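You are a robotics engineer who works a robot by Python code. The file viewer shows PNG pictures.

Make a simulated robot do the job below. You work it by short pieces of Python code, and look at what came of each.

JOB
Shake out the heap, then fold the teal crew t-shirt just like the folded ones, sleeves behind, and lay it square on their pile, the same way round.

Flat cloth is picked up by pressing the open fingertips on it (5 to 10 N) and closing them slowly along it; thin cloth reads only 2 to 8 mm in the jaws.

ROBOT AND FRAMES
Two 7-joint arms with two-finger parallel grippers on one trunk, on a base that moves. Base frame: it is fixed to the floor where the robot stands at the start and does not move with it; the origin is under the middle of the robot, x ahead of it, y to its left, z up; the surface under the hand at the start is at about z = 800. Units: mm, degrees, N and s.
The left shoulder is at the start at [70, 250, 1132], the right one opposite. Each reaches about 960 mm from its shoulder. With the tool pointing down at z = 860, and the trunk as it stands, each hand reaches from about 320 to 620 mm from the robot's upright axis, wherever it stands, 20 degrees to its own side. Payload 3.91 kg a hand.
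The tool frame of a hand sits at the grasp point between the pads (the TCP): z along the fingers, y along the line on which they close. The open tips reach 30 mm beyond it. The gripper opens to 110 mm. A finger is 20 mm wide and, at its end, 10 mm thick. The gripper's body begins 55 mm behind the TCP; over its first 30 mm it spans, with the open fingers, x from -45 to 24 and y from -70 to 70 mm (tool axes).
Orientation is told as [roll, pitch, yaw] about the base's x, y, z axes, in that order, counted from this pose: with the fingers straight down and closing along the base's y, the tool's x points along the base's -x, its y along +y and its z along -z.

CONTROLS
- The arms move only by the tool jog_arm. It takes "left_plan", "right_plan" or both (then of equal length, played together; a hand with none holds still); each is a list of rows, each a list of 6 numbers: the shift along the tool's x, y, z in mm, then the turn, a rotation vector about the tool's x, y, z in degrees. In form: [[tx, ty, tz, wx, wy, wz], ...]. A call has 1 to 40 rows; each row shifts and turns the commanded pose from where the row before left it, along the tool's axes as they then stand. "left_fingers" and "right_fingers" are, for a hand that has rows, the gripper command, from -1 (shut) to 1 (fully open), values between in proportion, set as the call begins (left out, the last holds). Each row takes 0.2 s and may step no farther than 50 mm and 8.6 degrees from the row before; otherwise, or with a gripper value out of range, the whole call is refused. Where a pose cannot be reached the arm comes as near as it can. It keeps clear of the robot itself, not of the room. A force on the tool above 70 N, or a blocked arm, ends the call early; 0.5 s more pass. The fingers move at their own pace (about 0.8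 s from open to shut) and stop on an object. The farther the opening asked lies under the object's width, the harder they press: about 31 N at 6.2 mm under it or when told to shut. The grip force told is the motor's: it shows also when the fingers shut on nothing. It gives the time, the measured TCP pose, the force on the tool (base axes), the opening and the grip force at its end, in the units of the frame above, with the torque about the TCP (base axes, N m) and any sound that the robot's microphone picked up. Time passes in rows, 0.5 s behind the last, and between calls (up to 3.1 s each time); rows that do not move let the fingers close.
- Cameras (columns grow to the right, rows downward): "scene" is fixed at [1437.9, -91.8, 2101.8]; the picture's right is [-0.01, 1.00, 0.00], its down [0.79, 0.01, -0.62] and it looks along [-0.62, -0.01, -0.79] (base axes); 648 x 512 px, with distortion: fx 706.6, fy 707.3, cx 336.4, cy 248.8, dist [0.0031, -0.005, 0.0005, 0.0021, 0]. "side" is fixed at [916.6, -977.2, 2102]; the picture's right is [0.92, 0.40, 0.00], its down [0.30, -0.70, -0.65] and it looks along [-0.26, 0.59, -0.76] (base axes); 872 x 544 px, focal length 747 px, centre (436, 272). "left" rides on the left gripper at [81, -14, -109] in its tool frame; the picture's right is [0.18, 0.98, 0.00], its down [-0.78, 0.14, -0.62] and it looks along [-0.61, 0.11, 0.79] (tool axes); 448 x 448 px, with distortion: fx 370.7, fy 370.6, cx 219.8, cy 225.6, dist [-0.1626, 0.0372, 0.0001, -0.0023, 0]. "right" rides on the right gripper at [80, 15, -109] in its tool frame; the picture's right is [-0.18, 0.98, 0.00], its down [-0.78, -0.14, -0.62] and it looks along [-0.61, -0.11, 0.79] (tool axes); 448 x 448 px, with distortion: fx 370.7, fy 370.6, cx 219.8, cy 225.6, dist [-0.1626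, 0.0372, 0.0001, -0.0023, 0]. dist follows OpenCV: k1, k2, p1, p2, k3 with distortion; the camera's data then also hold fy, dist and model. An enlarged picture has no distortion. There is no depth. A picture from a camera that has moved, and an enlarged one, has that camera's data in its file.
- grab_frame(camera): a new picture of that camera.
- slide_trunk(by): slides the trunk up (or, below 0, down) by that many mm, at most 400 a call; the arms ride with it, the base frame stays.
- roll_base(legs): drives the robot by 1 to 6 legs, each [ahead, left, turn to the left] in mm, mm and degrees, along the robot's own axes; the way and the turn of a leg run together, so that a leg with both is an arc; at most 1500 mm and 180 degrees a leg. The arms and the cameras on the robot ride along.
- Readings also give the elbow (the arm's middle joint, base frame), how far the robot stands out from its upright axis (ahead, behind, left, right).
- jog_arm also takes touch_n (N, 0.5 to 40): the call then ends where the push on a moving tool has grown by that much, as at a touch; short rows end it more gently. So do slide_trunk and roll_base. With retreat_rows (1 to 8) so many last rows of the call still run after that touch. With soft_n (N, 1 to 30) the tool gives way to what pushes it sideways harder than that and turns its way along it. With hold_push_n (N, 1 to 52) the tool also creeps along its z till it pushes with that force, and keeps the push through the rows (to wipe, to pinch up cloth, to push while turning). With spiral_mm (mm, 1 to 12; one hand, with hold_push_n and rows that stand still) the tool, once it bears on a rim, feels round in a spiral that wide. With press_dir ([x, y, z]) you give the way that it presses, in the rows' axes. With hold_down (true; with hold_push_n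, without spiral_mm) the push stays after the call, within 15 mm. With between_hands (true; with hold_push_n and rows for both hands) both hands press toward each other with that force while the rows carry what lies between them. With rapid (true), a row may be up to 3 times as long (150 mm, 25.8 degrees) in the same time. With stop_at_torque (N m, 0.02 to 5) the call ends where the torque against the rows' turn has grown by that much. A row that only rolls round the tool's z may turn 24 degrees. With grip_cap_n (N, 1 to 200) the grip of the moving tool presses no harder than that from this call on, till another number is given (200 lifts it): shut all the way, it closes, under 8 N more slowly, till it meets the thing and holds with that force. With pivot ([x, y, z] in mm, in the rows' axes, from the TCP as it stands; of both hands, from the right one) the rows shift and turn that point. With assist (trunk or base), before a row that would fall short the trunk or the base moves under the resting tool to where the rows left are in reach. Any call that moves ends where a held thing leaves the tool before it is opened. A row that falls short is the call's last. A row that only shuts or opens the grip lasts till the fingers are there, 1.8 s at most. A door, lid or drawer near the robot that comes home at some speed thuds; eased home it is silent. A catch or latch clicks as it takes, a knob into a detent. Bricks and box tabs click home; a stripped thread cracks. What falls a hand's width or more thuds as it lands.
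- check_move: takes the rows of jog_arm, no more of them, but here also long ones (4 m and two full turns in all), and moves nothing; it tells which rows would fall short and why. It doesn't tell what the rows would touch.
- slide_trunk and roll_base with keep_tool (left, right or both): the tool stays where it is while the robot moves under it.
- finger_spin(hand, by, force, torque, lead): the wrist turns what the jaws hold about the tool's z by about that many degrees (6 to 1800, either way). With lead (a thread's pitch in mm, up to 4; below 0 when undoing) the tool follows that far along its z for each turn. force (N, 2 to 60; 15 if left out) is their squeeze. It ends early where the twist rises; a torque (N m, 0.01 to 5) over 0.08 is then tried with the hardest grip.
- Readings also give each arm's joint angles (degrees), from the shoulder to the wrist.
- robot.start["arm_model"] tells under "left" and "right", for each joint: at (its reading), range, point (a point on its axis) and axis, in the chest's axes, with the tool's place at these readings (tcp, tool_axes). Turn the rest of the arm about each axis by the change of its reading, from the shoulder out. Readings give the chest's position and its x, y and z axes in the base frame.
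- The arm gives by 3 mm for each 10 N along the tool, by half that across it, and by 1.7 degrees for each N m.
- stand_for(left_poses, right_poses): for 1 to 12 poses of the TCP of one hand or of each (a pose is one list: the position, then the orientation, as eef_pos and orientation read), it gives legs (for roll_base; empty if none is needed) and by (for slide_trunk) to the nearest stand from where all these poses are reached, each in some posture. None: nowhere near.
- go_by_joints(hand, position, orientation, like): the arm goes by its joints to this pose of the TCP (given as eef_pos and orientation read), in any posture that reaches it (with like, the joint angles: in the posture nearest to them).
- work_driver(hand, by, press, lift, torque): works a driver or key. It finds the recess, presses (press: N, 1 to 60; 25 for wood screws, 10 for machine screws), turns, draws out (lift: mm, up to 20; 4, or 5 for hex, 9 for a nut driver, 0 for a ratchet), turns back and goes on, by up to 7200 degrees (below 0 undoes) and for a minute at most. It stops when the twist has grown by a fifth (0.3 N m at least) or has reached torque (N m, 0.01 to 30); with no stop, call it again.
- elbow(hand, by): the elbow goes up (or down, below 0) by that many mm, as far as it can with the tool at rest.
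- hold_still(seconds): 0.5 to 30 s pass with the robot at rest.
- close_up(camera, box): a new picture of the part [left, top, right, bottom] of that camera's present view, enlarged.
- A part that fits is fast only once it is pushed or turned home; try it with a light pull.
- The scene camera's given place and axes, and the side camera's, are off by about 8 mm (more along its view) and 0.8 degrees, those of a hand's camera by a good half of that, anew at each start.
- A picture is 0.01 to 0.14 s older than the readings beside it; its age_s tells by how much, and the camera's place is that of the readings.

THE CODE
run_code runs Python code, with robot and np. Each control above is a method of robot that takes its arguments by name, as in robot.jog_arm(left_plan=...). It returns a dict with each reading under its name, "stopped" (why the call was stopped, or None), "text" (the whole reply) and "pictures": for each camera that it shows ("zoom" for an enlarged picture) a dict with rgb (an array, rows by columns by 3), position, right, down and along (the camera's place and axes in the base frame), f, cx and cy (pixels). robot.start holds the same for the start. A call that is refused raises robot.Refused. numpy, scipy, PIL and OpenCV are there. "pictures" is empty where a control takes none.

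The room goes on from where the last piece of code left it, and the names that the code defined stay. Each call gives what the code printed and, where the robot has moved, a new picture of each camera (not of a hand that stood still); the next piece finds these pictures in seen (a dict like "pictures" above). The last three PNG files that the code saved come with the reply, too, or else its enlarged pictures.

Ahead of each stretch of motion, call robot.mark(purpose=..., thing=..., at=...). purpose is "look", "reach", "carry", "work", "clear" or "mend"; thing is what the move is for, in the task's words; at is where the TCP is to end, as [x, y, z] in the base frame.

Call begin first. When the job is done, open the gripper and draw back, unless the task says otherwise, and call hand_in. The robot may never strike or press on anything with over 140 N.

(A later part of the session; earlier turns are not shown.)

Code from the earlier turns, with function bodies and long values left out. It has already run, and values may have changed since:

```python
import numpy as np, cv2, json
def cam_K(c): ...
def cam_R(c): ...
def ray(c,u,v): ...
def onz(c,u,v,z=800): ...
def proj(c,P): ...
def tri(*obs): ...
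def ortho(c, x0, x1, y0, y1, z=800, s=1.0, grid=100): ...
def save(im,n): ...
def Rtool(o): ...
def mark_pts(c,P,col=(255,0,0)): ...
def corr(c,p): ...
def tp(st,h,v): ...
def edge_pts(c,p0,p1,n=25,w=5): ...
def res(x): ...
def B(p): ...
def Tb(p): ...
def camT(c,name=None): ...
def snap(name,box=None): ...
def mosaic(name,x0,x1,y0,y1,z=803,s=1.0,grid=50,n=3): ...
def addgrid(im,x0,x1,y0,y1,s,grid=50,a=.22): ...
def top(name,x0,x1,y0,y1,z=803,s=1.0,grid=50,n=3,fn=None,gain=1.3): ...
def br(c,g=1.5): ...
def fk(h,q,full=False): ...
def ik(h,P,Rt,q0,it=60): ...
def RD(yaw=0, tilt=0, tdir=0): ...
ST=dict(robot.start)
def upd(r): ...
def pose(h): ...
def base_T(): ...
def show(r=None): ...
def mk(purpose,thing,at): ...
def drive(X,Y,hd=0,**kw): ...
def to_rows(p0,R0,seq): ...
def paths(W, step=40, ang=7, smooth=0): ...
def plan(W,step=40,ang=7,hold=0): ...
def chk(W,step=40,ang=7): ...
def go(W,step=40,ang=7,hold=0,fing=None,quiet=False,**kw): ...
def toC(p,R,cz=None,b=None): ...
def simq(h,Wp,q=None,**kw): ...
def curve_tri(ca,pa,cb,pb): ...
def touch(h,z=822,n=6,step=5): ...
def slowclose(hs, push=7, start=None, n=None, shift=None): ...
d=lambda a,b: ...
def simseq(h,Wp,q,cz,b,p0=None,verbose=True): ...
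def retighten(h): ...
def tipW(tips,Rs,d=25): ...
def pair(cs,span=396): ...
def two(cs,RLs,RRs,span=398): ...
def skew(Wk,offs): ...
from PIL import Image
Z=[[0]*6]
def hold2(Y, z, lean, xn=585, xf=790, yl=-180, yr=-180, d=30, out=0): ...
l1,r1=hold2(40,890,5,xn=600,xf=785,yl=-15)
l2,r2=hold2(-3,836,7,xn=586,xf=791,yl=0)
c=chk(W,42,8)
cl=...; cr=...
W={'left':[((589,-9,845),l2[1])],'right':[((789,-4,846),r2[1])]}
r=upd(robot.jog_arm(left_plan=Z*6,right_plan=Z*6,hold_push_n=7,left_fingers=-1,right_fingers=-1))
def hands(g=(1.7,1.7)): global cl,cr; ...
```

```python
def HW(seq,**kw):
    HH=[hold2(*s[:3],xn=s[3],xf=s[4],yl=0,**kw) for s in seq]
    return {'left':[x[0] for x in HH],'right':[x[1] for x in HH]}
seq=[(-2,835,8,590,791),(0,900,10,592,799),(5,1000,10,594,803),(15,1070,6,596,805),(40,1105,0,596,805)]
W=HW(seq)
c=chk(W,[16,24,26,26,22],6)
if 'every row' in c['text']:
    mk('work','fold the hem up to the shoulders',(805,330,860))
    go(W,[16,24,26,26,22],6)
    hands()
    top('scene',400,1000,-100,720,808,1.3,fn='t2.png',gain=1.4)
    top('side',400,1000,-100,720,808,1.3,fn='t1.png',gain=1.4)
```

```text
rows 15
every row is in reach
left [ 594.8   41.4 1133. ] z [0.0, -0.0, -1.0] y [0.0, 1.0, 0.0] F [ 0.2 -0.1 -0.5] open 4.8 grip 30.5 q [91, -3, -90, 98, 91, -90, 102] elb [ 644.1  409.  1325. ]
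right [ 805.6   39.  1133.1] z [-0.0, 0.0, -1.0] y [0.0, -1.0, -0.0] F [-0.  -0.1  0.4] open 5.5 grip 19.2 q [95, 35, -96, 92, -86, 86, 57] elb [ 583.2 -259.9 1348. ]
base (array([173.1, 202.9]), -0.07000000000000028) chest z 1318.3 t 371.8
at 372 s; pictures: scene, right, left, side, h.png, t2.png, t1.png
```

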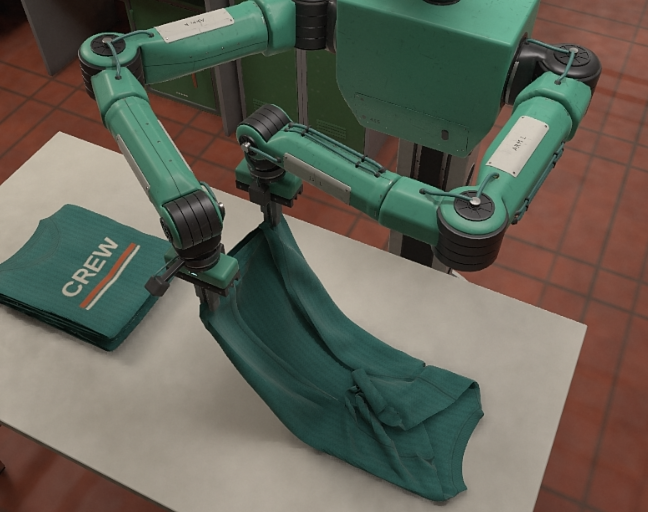

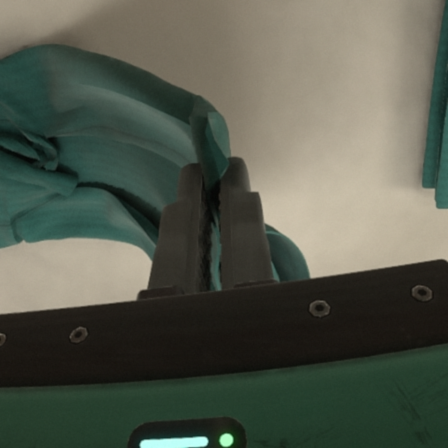

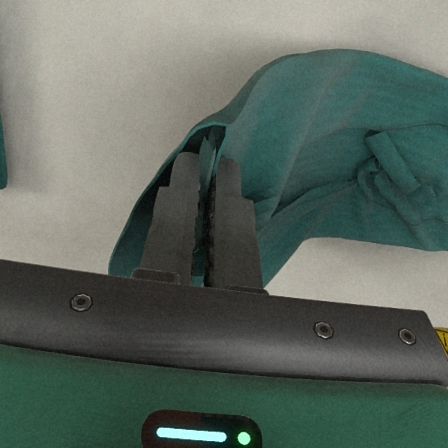

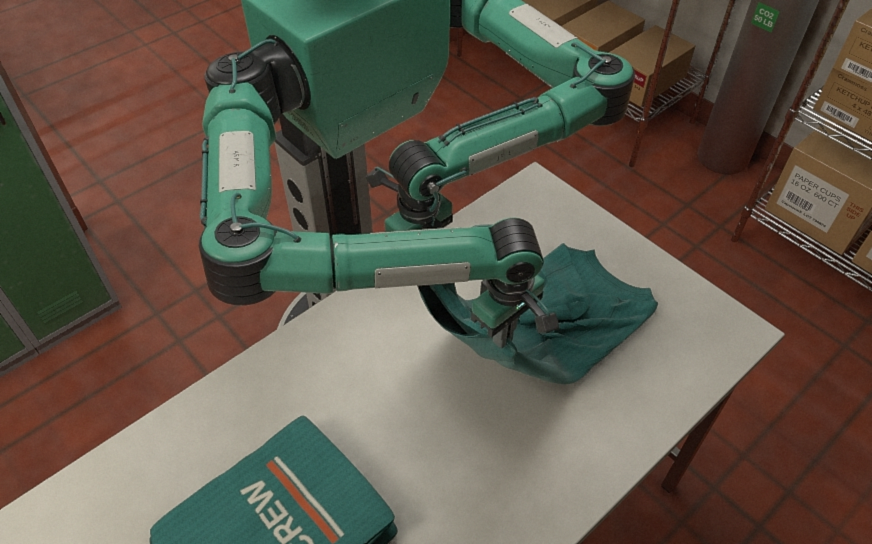

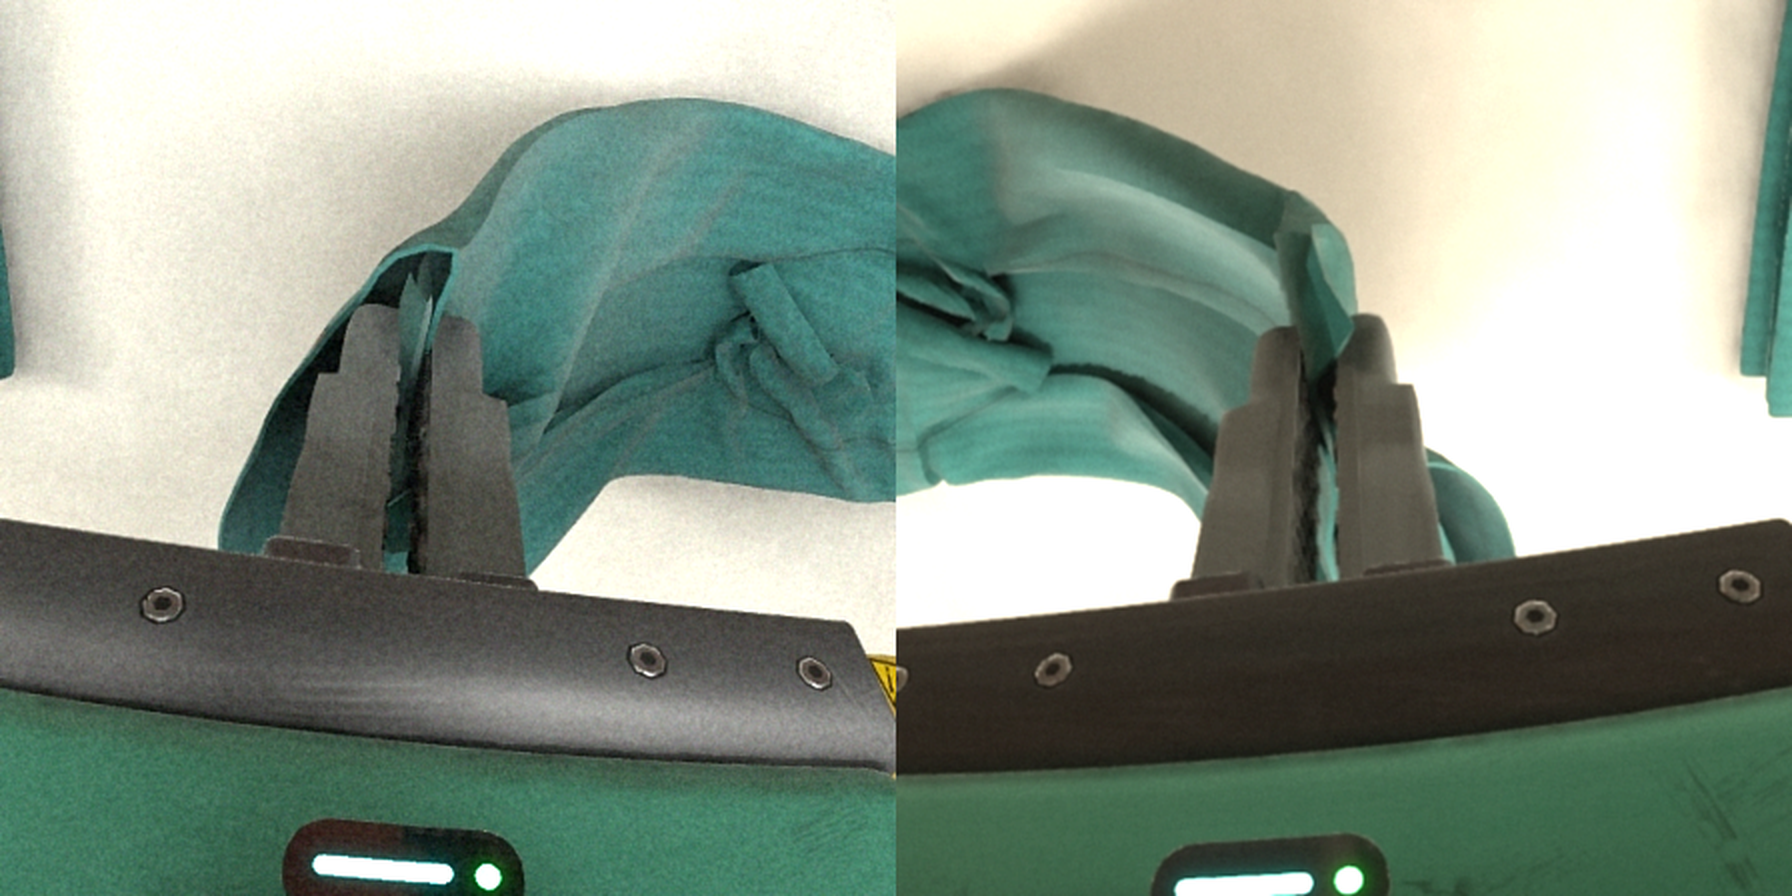

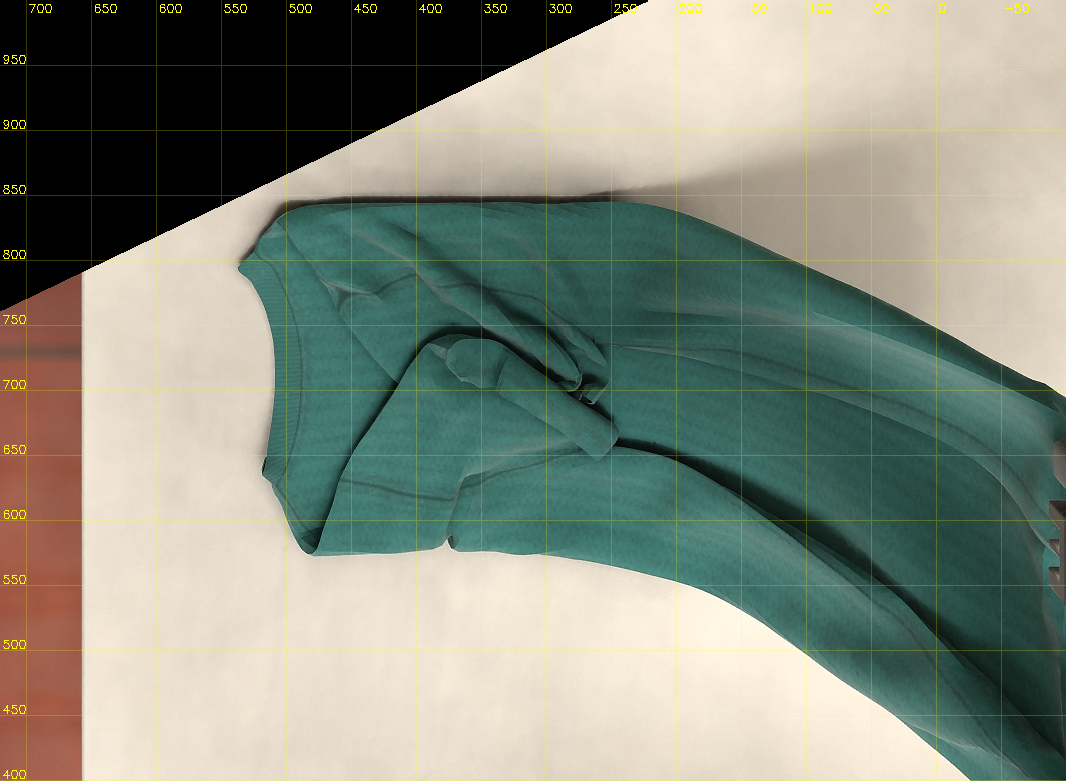

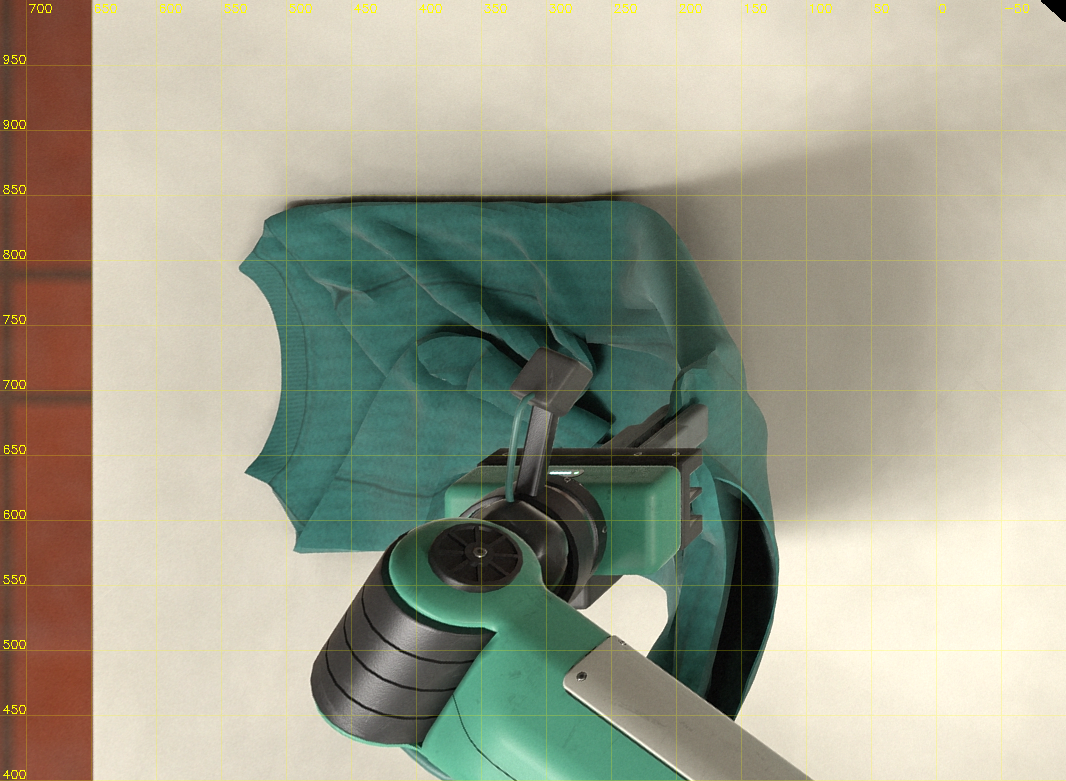

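```python
seq2=[(260,1000,-12,596,805),(380,900,-24,600,810),(458,830,-30,602,812),(490,880,-18,595,815),(490,803,-18,595,815),(440,950,-10,595,815),(330,1150,0,595,815)]
W=HW(seq2)
for b,cz in [((180,330,0),1320),((180,330,0),1230),((180,330,12),1320),((180,330,12),1250)]:
    print(b,cz)
    for h in ('left','right'):
        p0=pose(h);p0=(p0[0]+[b[0]-173,b[1]-203,cz-1320],p0[1])
        simseq(h,W[h],ST[h+'_joint angles'],cz,b,p0)
print({k:ST[k] for k in ST if 'stand' in k or 'out' in k})
```

```text
(180, 330, 0) 1320
   left [ 596.   266.2 1029.3] [80, 16, -97, 114, 75, -74, 99] 
   left [600.  392.2 927.4] [68, 40, -102, 119, 65, -52, 83] 
   left [602. 473. 856.] [62, 50, -106, 112, 71, -37, 63] 
   left [595.  499.3 908.5] [70, 52, -106, 121, 67, -52, 73] 
   left [595.  499.3 831.5] [63, 49, -109, 112, 62, -46, 71] 
   left [595.  445.2 979.5] [77, 42, -103, 125, 71, -68, 85] 
   left [ 595.  330. 1180.] [97, 20, -89, 118, 97, -90, 98] 
   right [ 805.   266.2 1029.3] [89, 16, -104, 82, -94, 86, 66] 
   right [810.  392.2 927.4] [78, -11, -111, 49, -97, 90, 64] 
   right [812. 473. 856.] [62, -22, -90, 30, -130, 91, 57] SHORT 36
   right [815.  499.3 908.5] [68, -22, -90, 32, -118, 89, 57] SHORT 18
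   right [815.  499.3 831.5] [61, -22, -90, 29, -124, 80, 56] SHORT 34
   right [815.  445.2 979.5] [72, -9, -84, 53, -114, 94, 61] SHORT 8
   right [ 815.  330. 1180.] [82, 12, -70, 79, -102, 106, 64] 
(180, 330, 0) 1230
   left [ 596.   266.2 1029.3] [86, 16, -89, 116, 85, -80, 100] 
   left [600.  392.2 927.4] [72, 42, -93, 125, 73, -62, 84] 
   left [602. 473. 856.] [64, 55, -96, 122, 75, -47, 65] 
   left [595.  499.3 908.5] [73, 56, -96, 128, 75, -63, 72] 
   left [595.  499.3 831.5] [66, 54, -100, 122, 68, -57, 71] 
   left [595.  445.2 979.5] [81, 44, -92, 129, 81, -78, 85] 
   left [ 595.  330. 1180.] [102, 19, -80, 115, 107, -98, 97] 
   right [ 805.   266.2 1029.3] [96, 17, -101, 84, -88, 93, 66] 
   right [810.  392.2 927.4] [87, -8, -108, 58, -93, 95, 66] 
   right [812. 473. 856.] [70, -22, -90, 35, -123, 101, 58] SHORT 19
   right [815.  499.3 908.5] [76, -22, -90, 36, -111, 97, 58] SHORT 6
   right [815.  499.3 831.5] [69, -22, -90, 33, -117, 90, 57] SHORT 16
   right [815.  445.2 979.5] [78, -8, -81, 58, -110, 102, 63] 
   right [ 815.  330. 1180.] [89, 10, -66, 75, -98, 113, 64] 
(180, 330, 12) 1320
   left [ 596.   266.2 1029.3] [79, 3, -97, 105, 78, -74, 91] 
   left [600.  392.2 927.4] [69, 26, -101, 110, 72, -55, 74] 
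   left [602. 473. 856.] [63, 36, -103, 104, 78, -43, 53] 
   left [595.  499.3 908.5] [71, 38, -105, 112, 73, -56, 65] 
   left [595.  499.3 831.5] [65, 35, -108, 104, 69, -50, 63] 
   left [595.  445.2 979.5] [78, 28, -102, 116, 75, -69, 78] 
   left [ 595.  330. 1180.] [96, 7, -88, 109, 97, -90, 90] 
   right [ 805.   266.2 1029.3] [89, 34, -105, 94, -95, 86, 73] 
   right [810.  392.2 927.4] [80, 7, -110, 66, -97, 90, 74] 
   right [812. 473. 856.] [69, -15, -114, 29, -99, 90, 62] 
   right [815.  499.3 908.5] [76, -7, -108, 45, -96, 86, 68] 
   right [815.  499.3 831.5] [68, -14, -110, 29, -98, 80, 61] 
   right [815.  445.2 979.5] [83, 9, -104, 69, -94, 84, 74] 
   right [ 815.  330. 1180.] [97, 32, -93, 91, -84, 90, 72] 
(180, 330, 12) 1250
   left [ 596.   266.2 1029.3] [84, 3, -90, 107, 84, -79, 91] 
   left [600.  392.2 927.4] [72, 27, -95, 115, 76, -62, 75] 
   left [602. 473. 856.] [65, 39, -96, 111, 79, -51, 57] 
   left [595.  499.3 908.5] [73, 40, -97, 118, 77, -64, 66] 
   left [595.  499.3 831.5] [67, 38, -101, 112, 71, -58, 64] 
   left [595.  445.2 979.5] [81, 29, -94, 119, 81, -77, 79] 
   left [ 595.  330. 1180.] [101, 7, -82, 107, 103, -96, 90] 
   right [ 805.   266.2 1029.3] [95, 35, -102, 96, -90, 92, 73] 
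   right [810.  392.2 927.4] [86, 9, -108, 72, -94, 94, 75] 
   right [812. 473. 856.] [77, -10, -112, 43, -96, 95, 68] 
   right [815.  499.3 908.5] [82, -4, -106, 53, -93, 90, 71] 
   right [815.  499.3 831.5] [76, -8, -108, 44, -96, 85, 68] 
   right [815.  445.2 979.5] [89, 10, -101, 73, -90, 88, 75] 
   right [ 815.  330. 1180.] [102, 31, -91, 89, -79, 96, 71] 
{'stands out': [740.0, 290.0, 310.0, 540.0], "right joints allow a turn about the tool's z of": [110.0, -220.0], "left joints allow a turn about the tool's z of": [270.0, -70.0]}
at 372 s; pictures: none, as the robot has not moved
```

```python
W=HW([(15,1150,0,598,807),(0,1190,0,598,807)])
c=chk(W,20,6)
if 'every row' in c['text']:
    go(W,20,6)
    top('scene',400,1000,-100,720,808,1.3,fn='t2.png',gain=1.4)
```

```text
rows 6
every row is in reach
left [ 597.7   -0.  1219.7] z [0.0, -0.0, -1.0] y [0.0, 1.0, -0.0] F [ 0.1  0.3 -0.8] open 4.8 grip 31.3 q [97, -9, -83, 90, 96, -96, 100] elb [ 633.9  369.  1368.8]
right [ 806.3   -0.3 1219.5] z [0.0, -0.0, -1.0] y [-0.0, -1.0, 0.0] F [-0.2  0.1  0.3] open 5.5 grip 19.2 q [102, 38, -94, 92, -81, 94, 53] elb [ 563.4 -281.2 1387. ]
base (array([173.1, 202.9]), -0.07000000000000028) chest z 1318.4 t 373.9
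at 375 s; pictures: scene, right, left, side, t2.png
```

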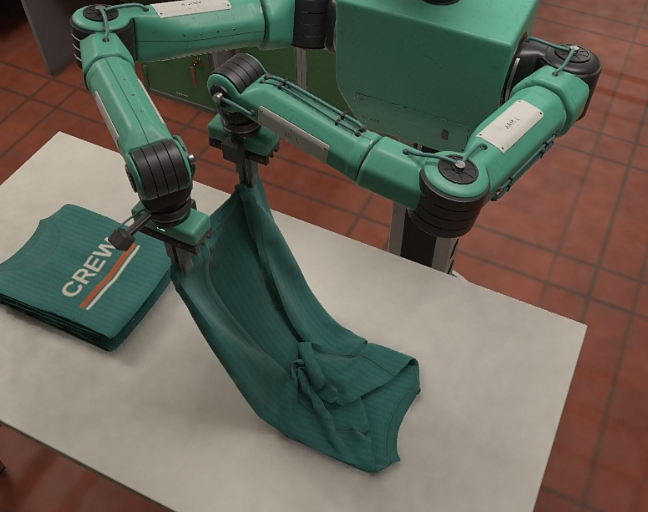

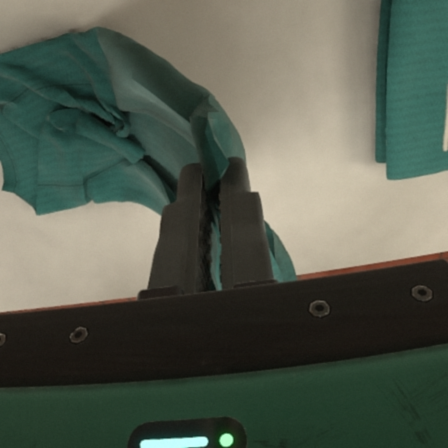

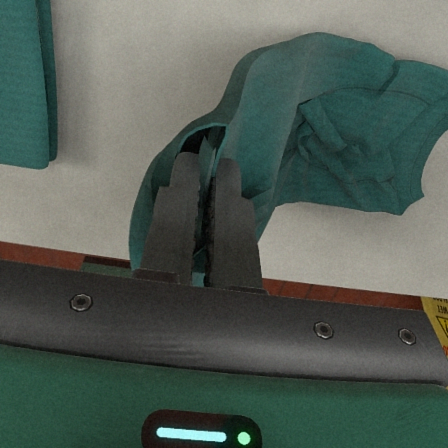

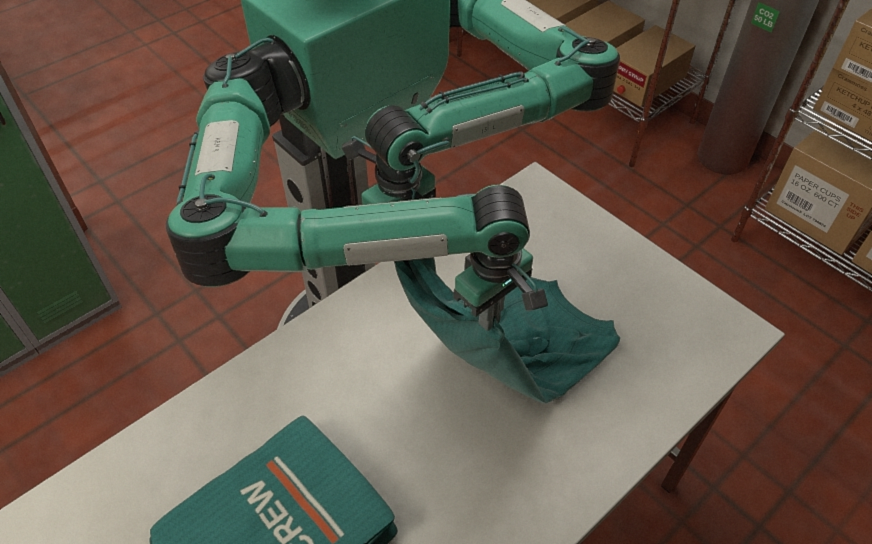

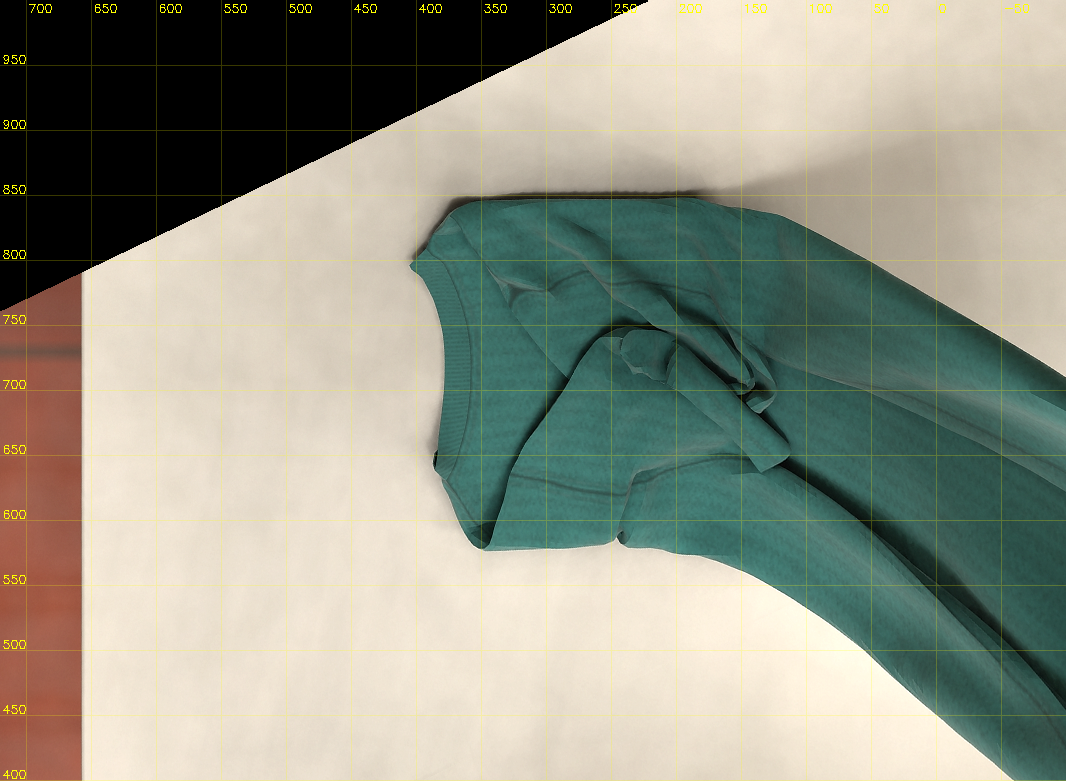

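```python
W=HW([(15,1130,0,601,810),(40,1070,-4,603,812)])
c=chk(W,24,6)
go(W,24,6,quiet=True)
r=drive(176,312,0);print(r['stopped'],base_T(),pose('left')[0],pose('right')[0])
W=HW([(230,1010,-14,606,815),(285,935,-22,607,816),(312,875,-28,607,816)])
c=chk(W,24,6)
if 'every row' in c['text']:
    go(W,24,6)
    top('scene',450,950,-60,520,815,1.8,fn='t2.png',gain=1.5)
    top('side',450,950,-60,520,815,1.8,fn='t1.png',gain=1.5)
    hands()
```

```text
rows 6
every row is in reach
None (array([178. , 310.5]), -0.07000000000000028) [ 607.   151.4 1099.9] [ 816.  152. 1100.]
rows 13
every row is in reach
left [607.  327.9 901.8] z [-0.0, -0.47, -0.88] y [0.0, 0.88, -0.47] F [ 0.2 -0.2  0. ] open 4.6 grip 31.0 q [64, 34, -100, 114, 62, -49, 83] elb [ 554.3  770.7 1165. ]
right [815.8 327.1 901.5] z [-0.0, -0.47, -0.88] y [-0.0, -0.88, 0.47] F [-0.2 -0.7 -0.1] open 5.3 grip 18.2 q [78, -7, -113, 52, -100, 90, 64] elb [ 631.9  129.2 1225.9]
base (array([177.9, 310.3]), -0.07000000000000028) chest z 1317.8 t 382.9
at 383 s; pictures: scene, right, left, side, t2.png, t1.png, h.png
```

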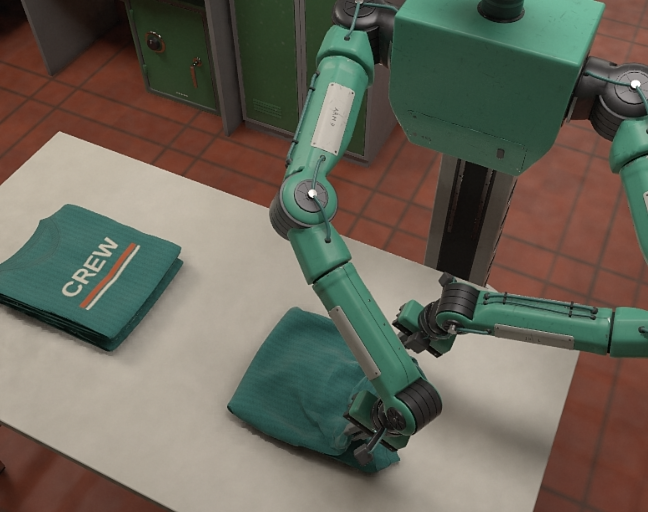

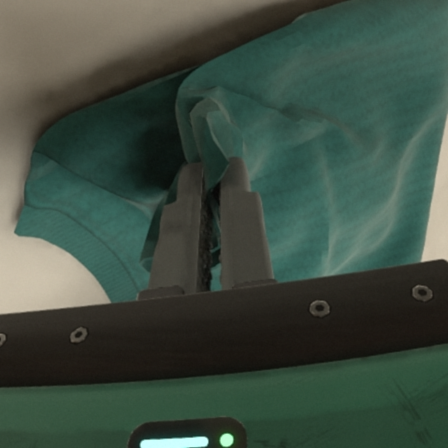

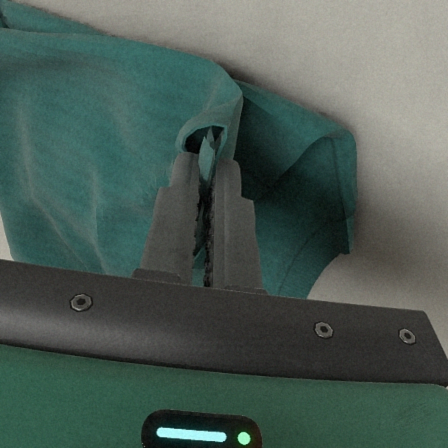

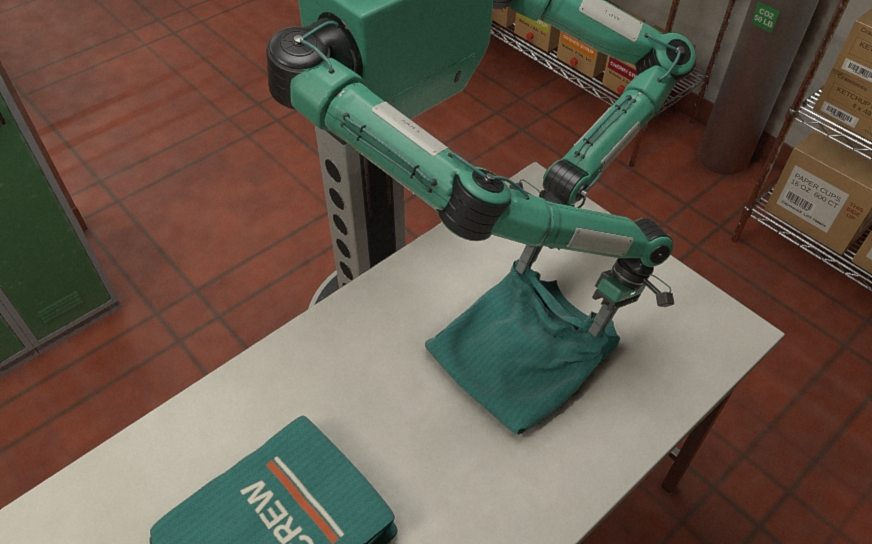

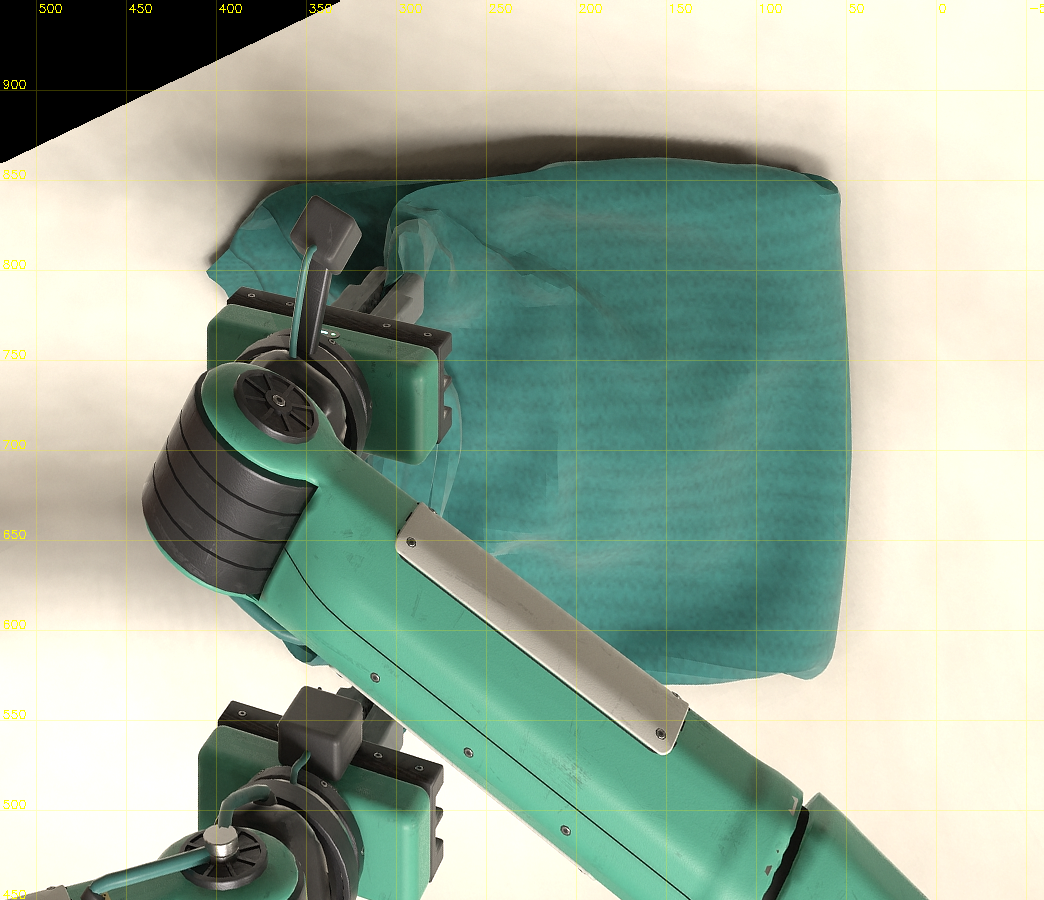

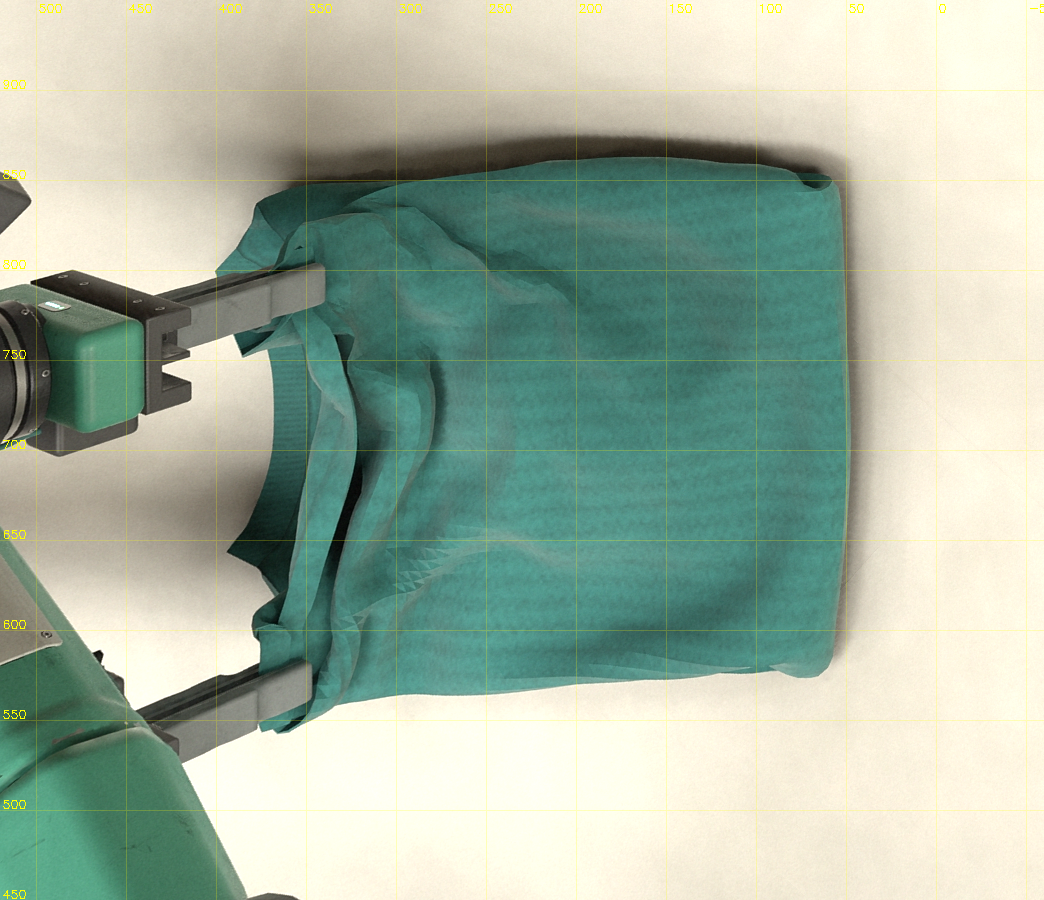

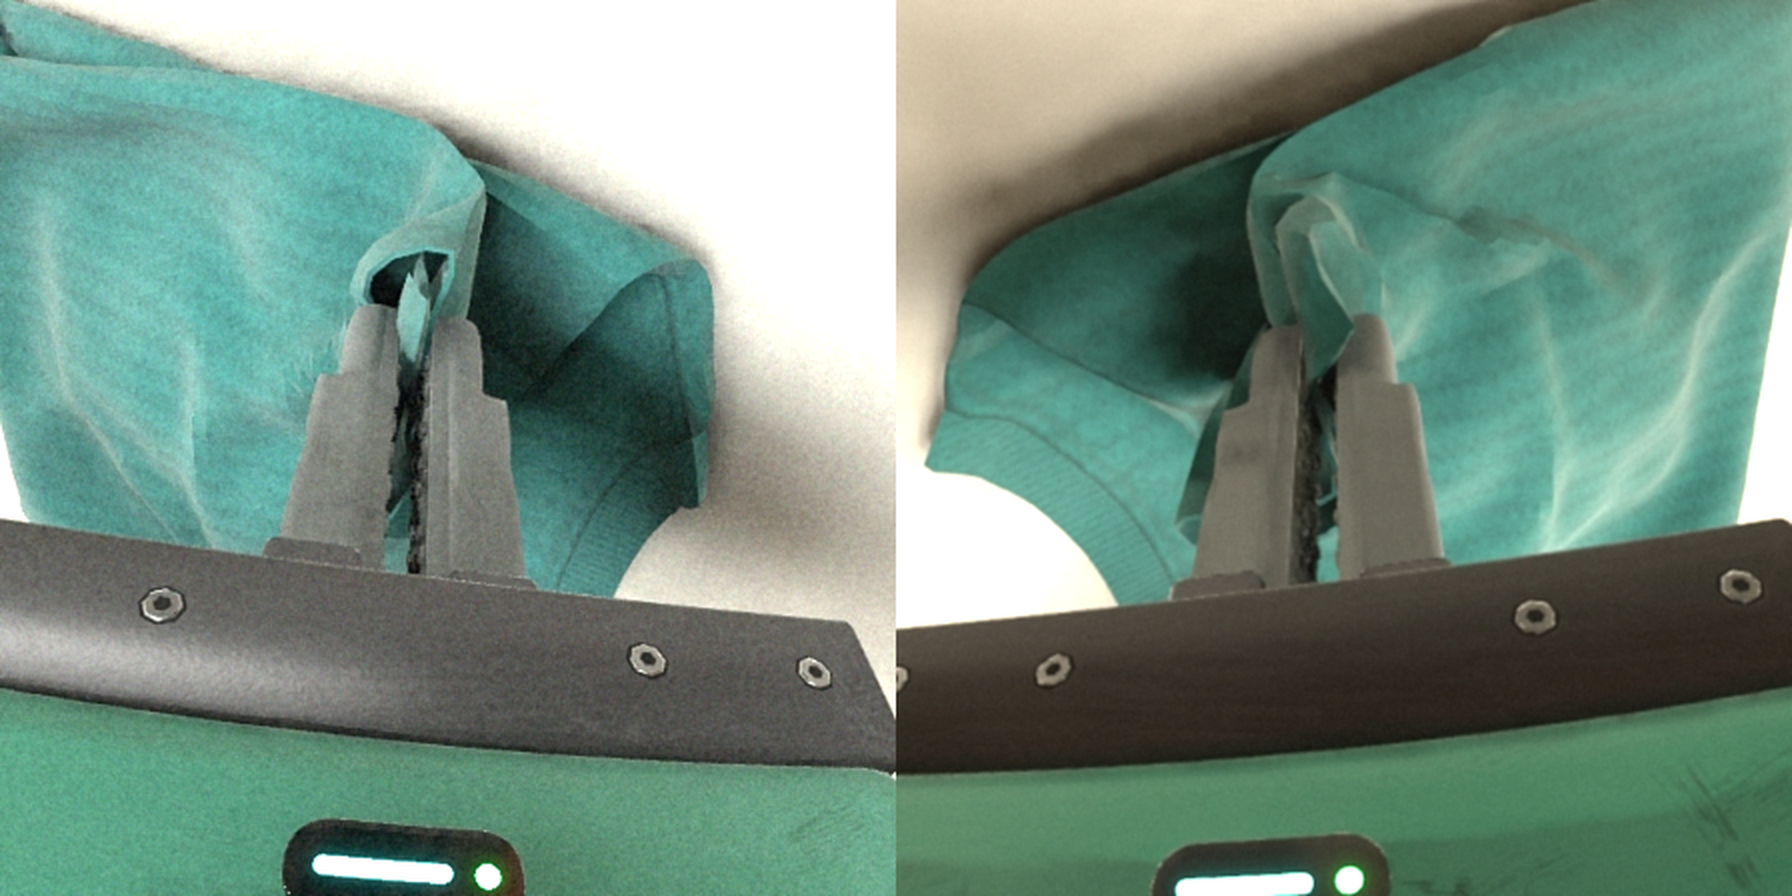

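```python
def H2(yn,yf,z,lean,xn,xf,zf=None):
    a=hold2(yn,z,lean,xn=xn,xf=xf,yl=0)[0];b=hold2(yf,z if zf is None else zf,lean,xn=xn,xf=xf,yl=0)[1];return a,b
def HW2(L): return {'left':[x[0] for x in L],'right':[x[1] for x in L]}
W=HW2([H2(332,338,858,-32,603,817),H2(339,348,836,-35,602,817,838)])
c=chk(W,12,5)
if 'every row' in c['text']:
    go(W,12,5)
    top('side',450,950,-60,520,815,1.8,fn='t1.png',gain=1.5)
    hands()
```

```text
rows 6
every row is in reach
left [602.1 355.2 860. ] z [0.0, -0.58, -0.82] y [-0.0, 0.82, -0.58] F [ 0.1  0.  -0.1] open 4.6 grip 31.3 q [59, 40, -102, 111, 64, -36, 74] elb [ 522.   800.8 1150.1]
right [816.1 364.9 862.3] z [0.0, -0.57, -0.82] y [0.0, -0.82, 0.57] F [-0.3 -0.9 -0.4] open 5.1 grip 30.9 q [69, -22, -118, 27, -102, 92, 56] elb [ 587.1  224.2 1180.9]
base (array([177.9, 310.3]), -0.07000000000000028) chest z 1317.9 t 385.3
at 385 s; pictures: scene, right, left, side, t1.png, h.png
```

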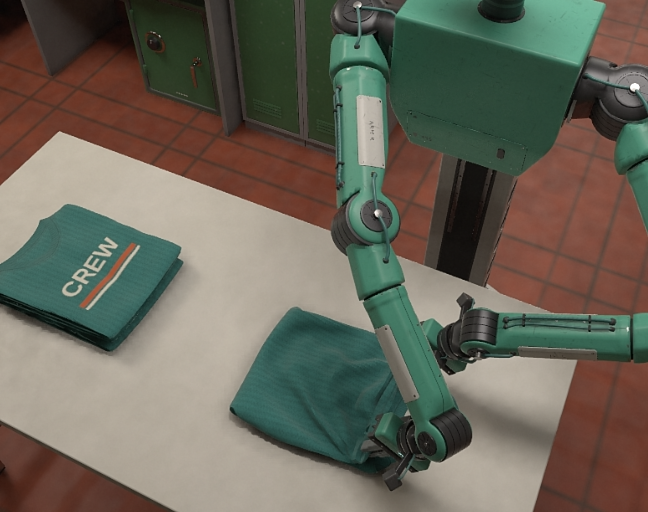

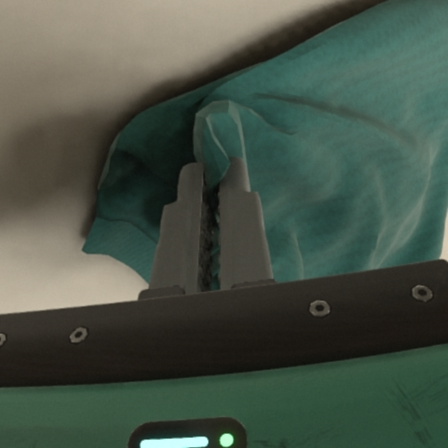

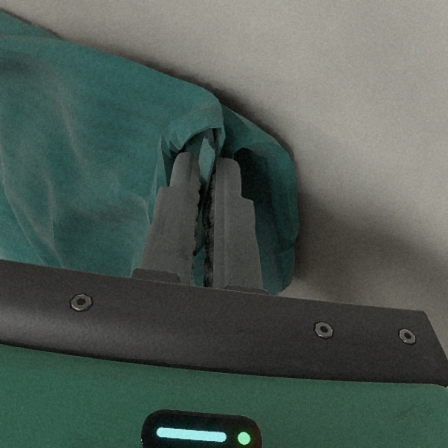

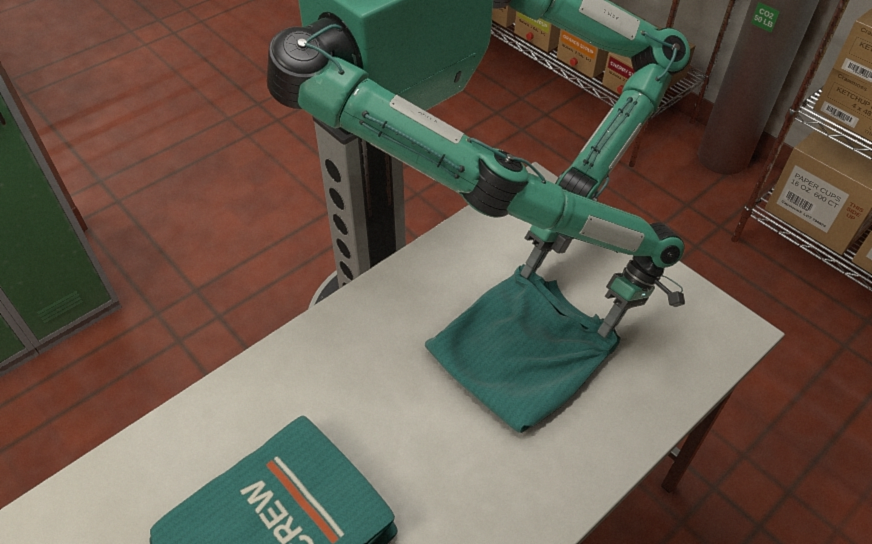

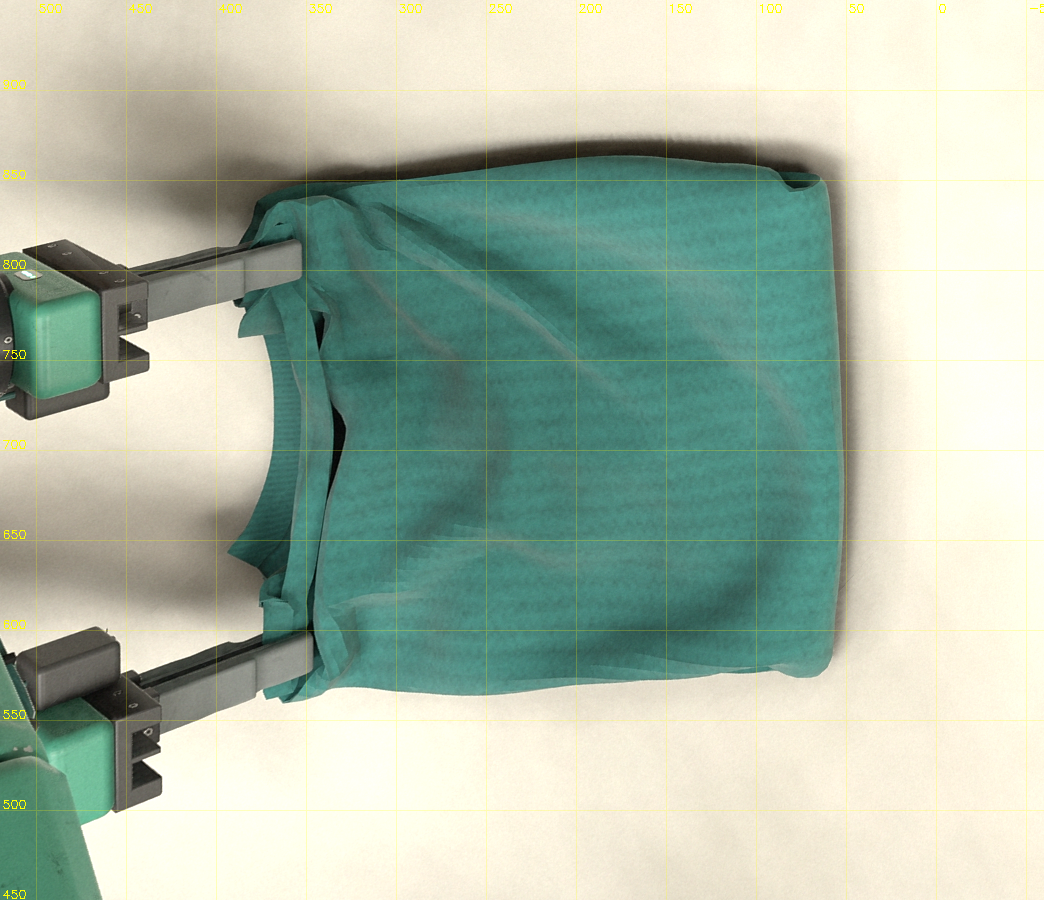

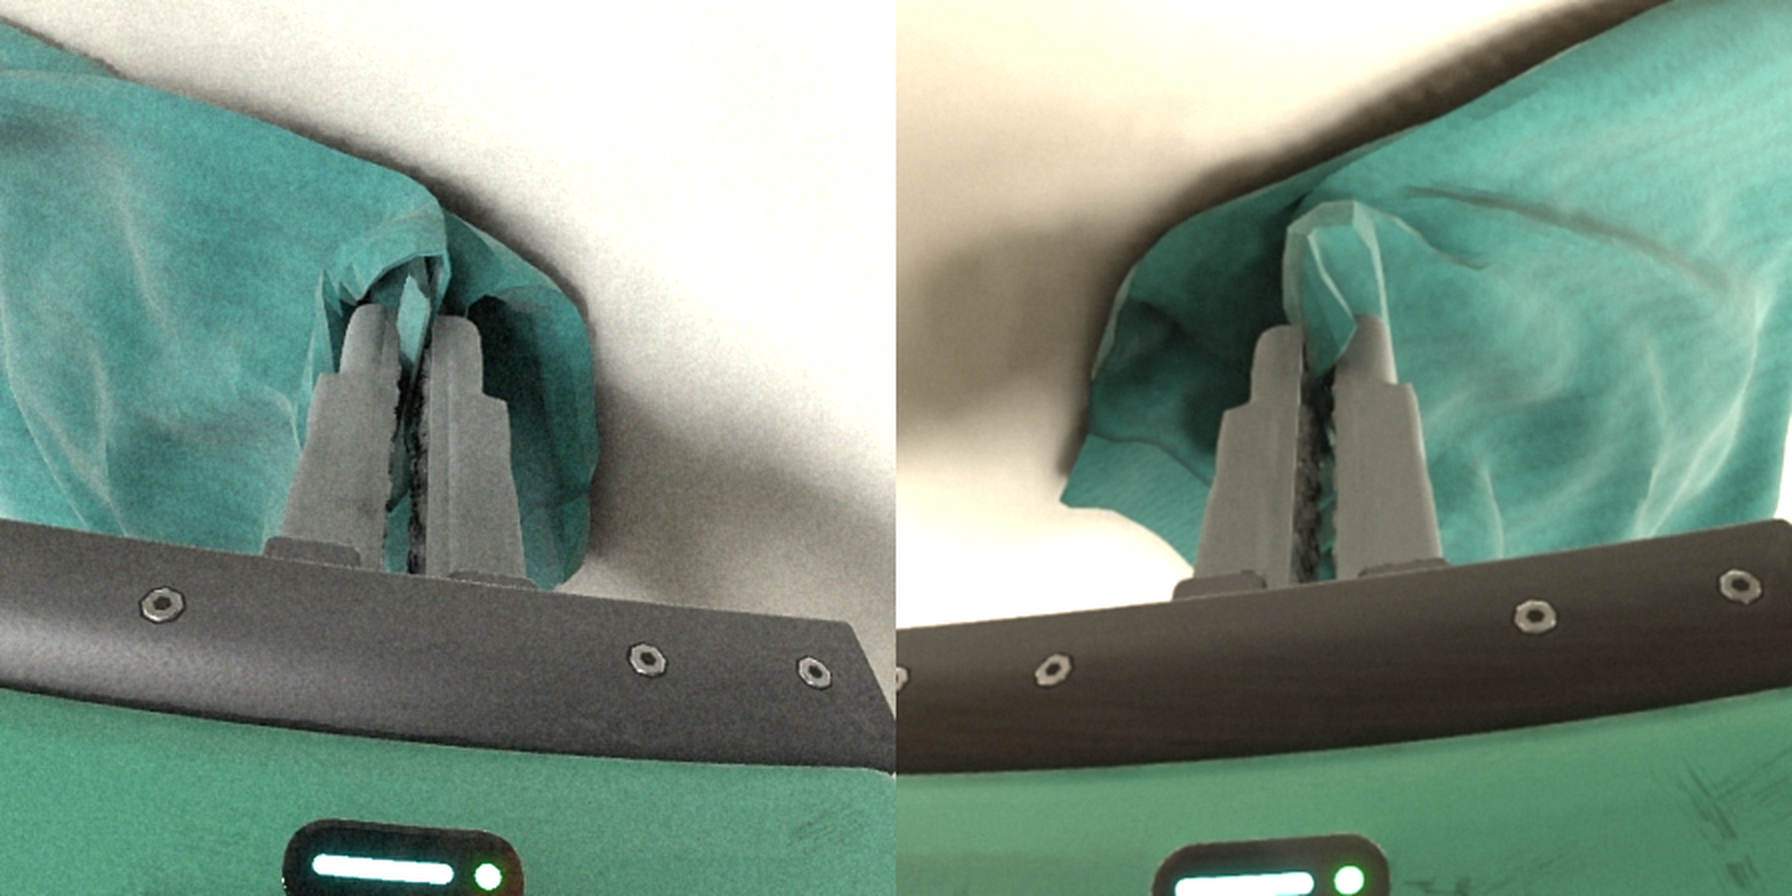

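```python
pl,Rl=pose('left');pr,Rr=pose('right')
W=HW2([H2(356,364,852,-28,602,817,854),H2(362,372,882,-18,602,817,884)])
c=chk(W,14,5)
if 'every row' in c['text']:
    mk('clear','hem',W['right'][-1][0])
    go({'left':[(pl,Rl)],'right':[(pr,Rr)]},hold=1,fing={'left':20,'right':20},quiet=True)
    go(W,14,5)
    top('side',450,950,-60,520,815,1.8,fn='t1.png',gain=1.5)
    c1=snap('side',[500,250,640,370]);save(br(c1,1.9),'z1.png')
    hands((2,2))
```

```text
rows 5
every row is in reach
left [601.8 370.8 909.7] z [0.0, -0.31, -0.95] y [-0.0, 0.95, -0.31] F [ 0.1 -0.  -0.1] open 19.8 grip 0.0 q [67, 37, -102, 117, 63, -59, 86] elb [ 554.5  784.7 1187.1]
right [816.9 381.1 913. ] z [-0.0, -0.32, -0.95] y [0.0, -0.95, 0.32] F [-0.4 -0.4  0. ] open 20.0 grip 0.1 q [78, -10, -109, 50, -98, 86, 63] elb [ 629.7  145.8 1227.1]
base (array([178. , 310.3]), -0.07000000000000028) chest z 1317.9 t 388.3
at 388 s; pictures: scene, right, left, side, t1.png, z1.png, h.png
```

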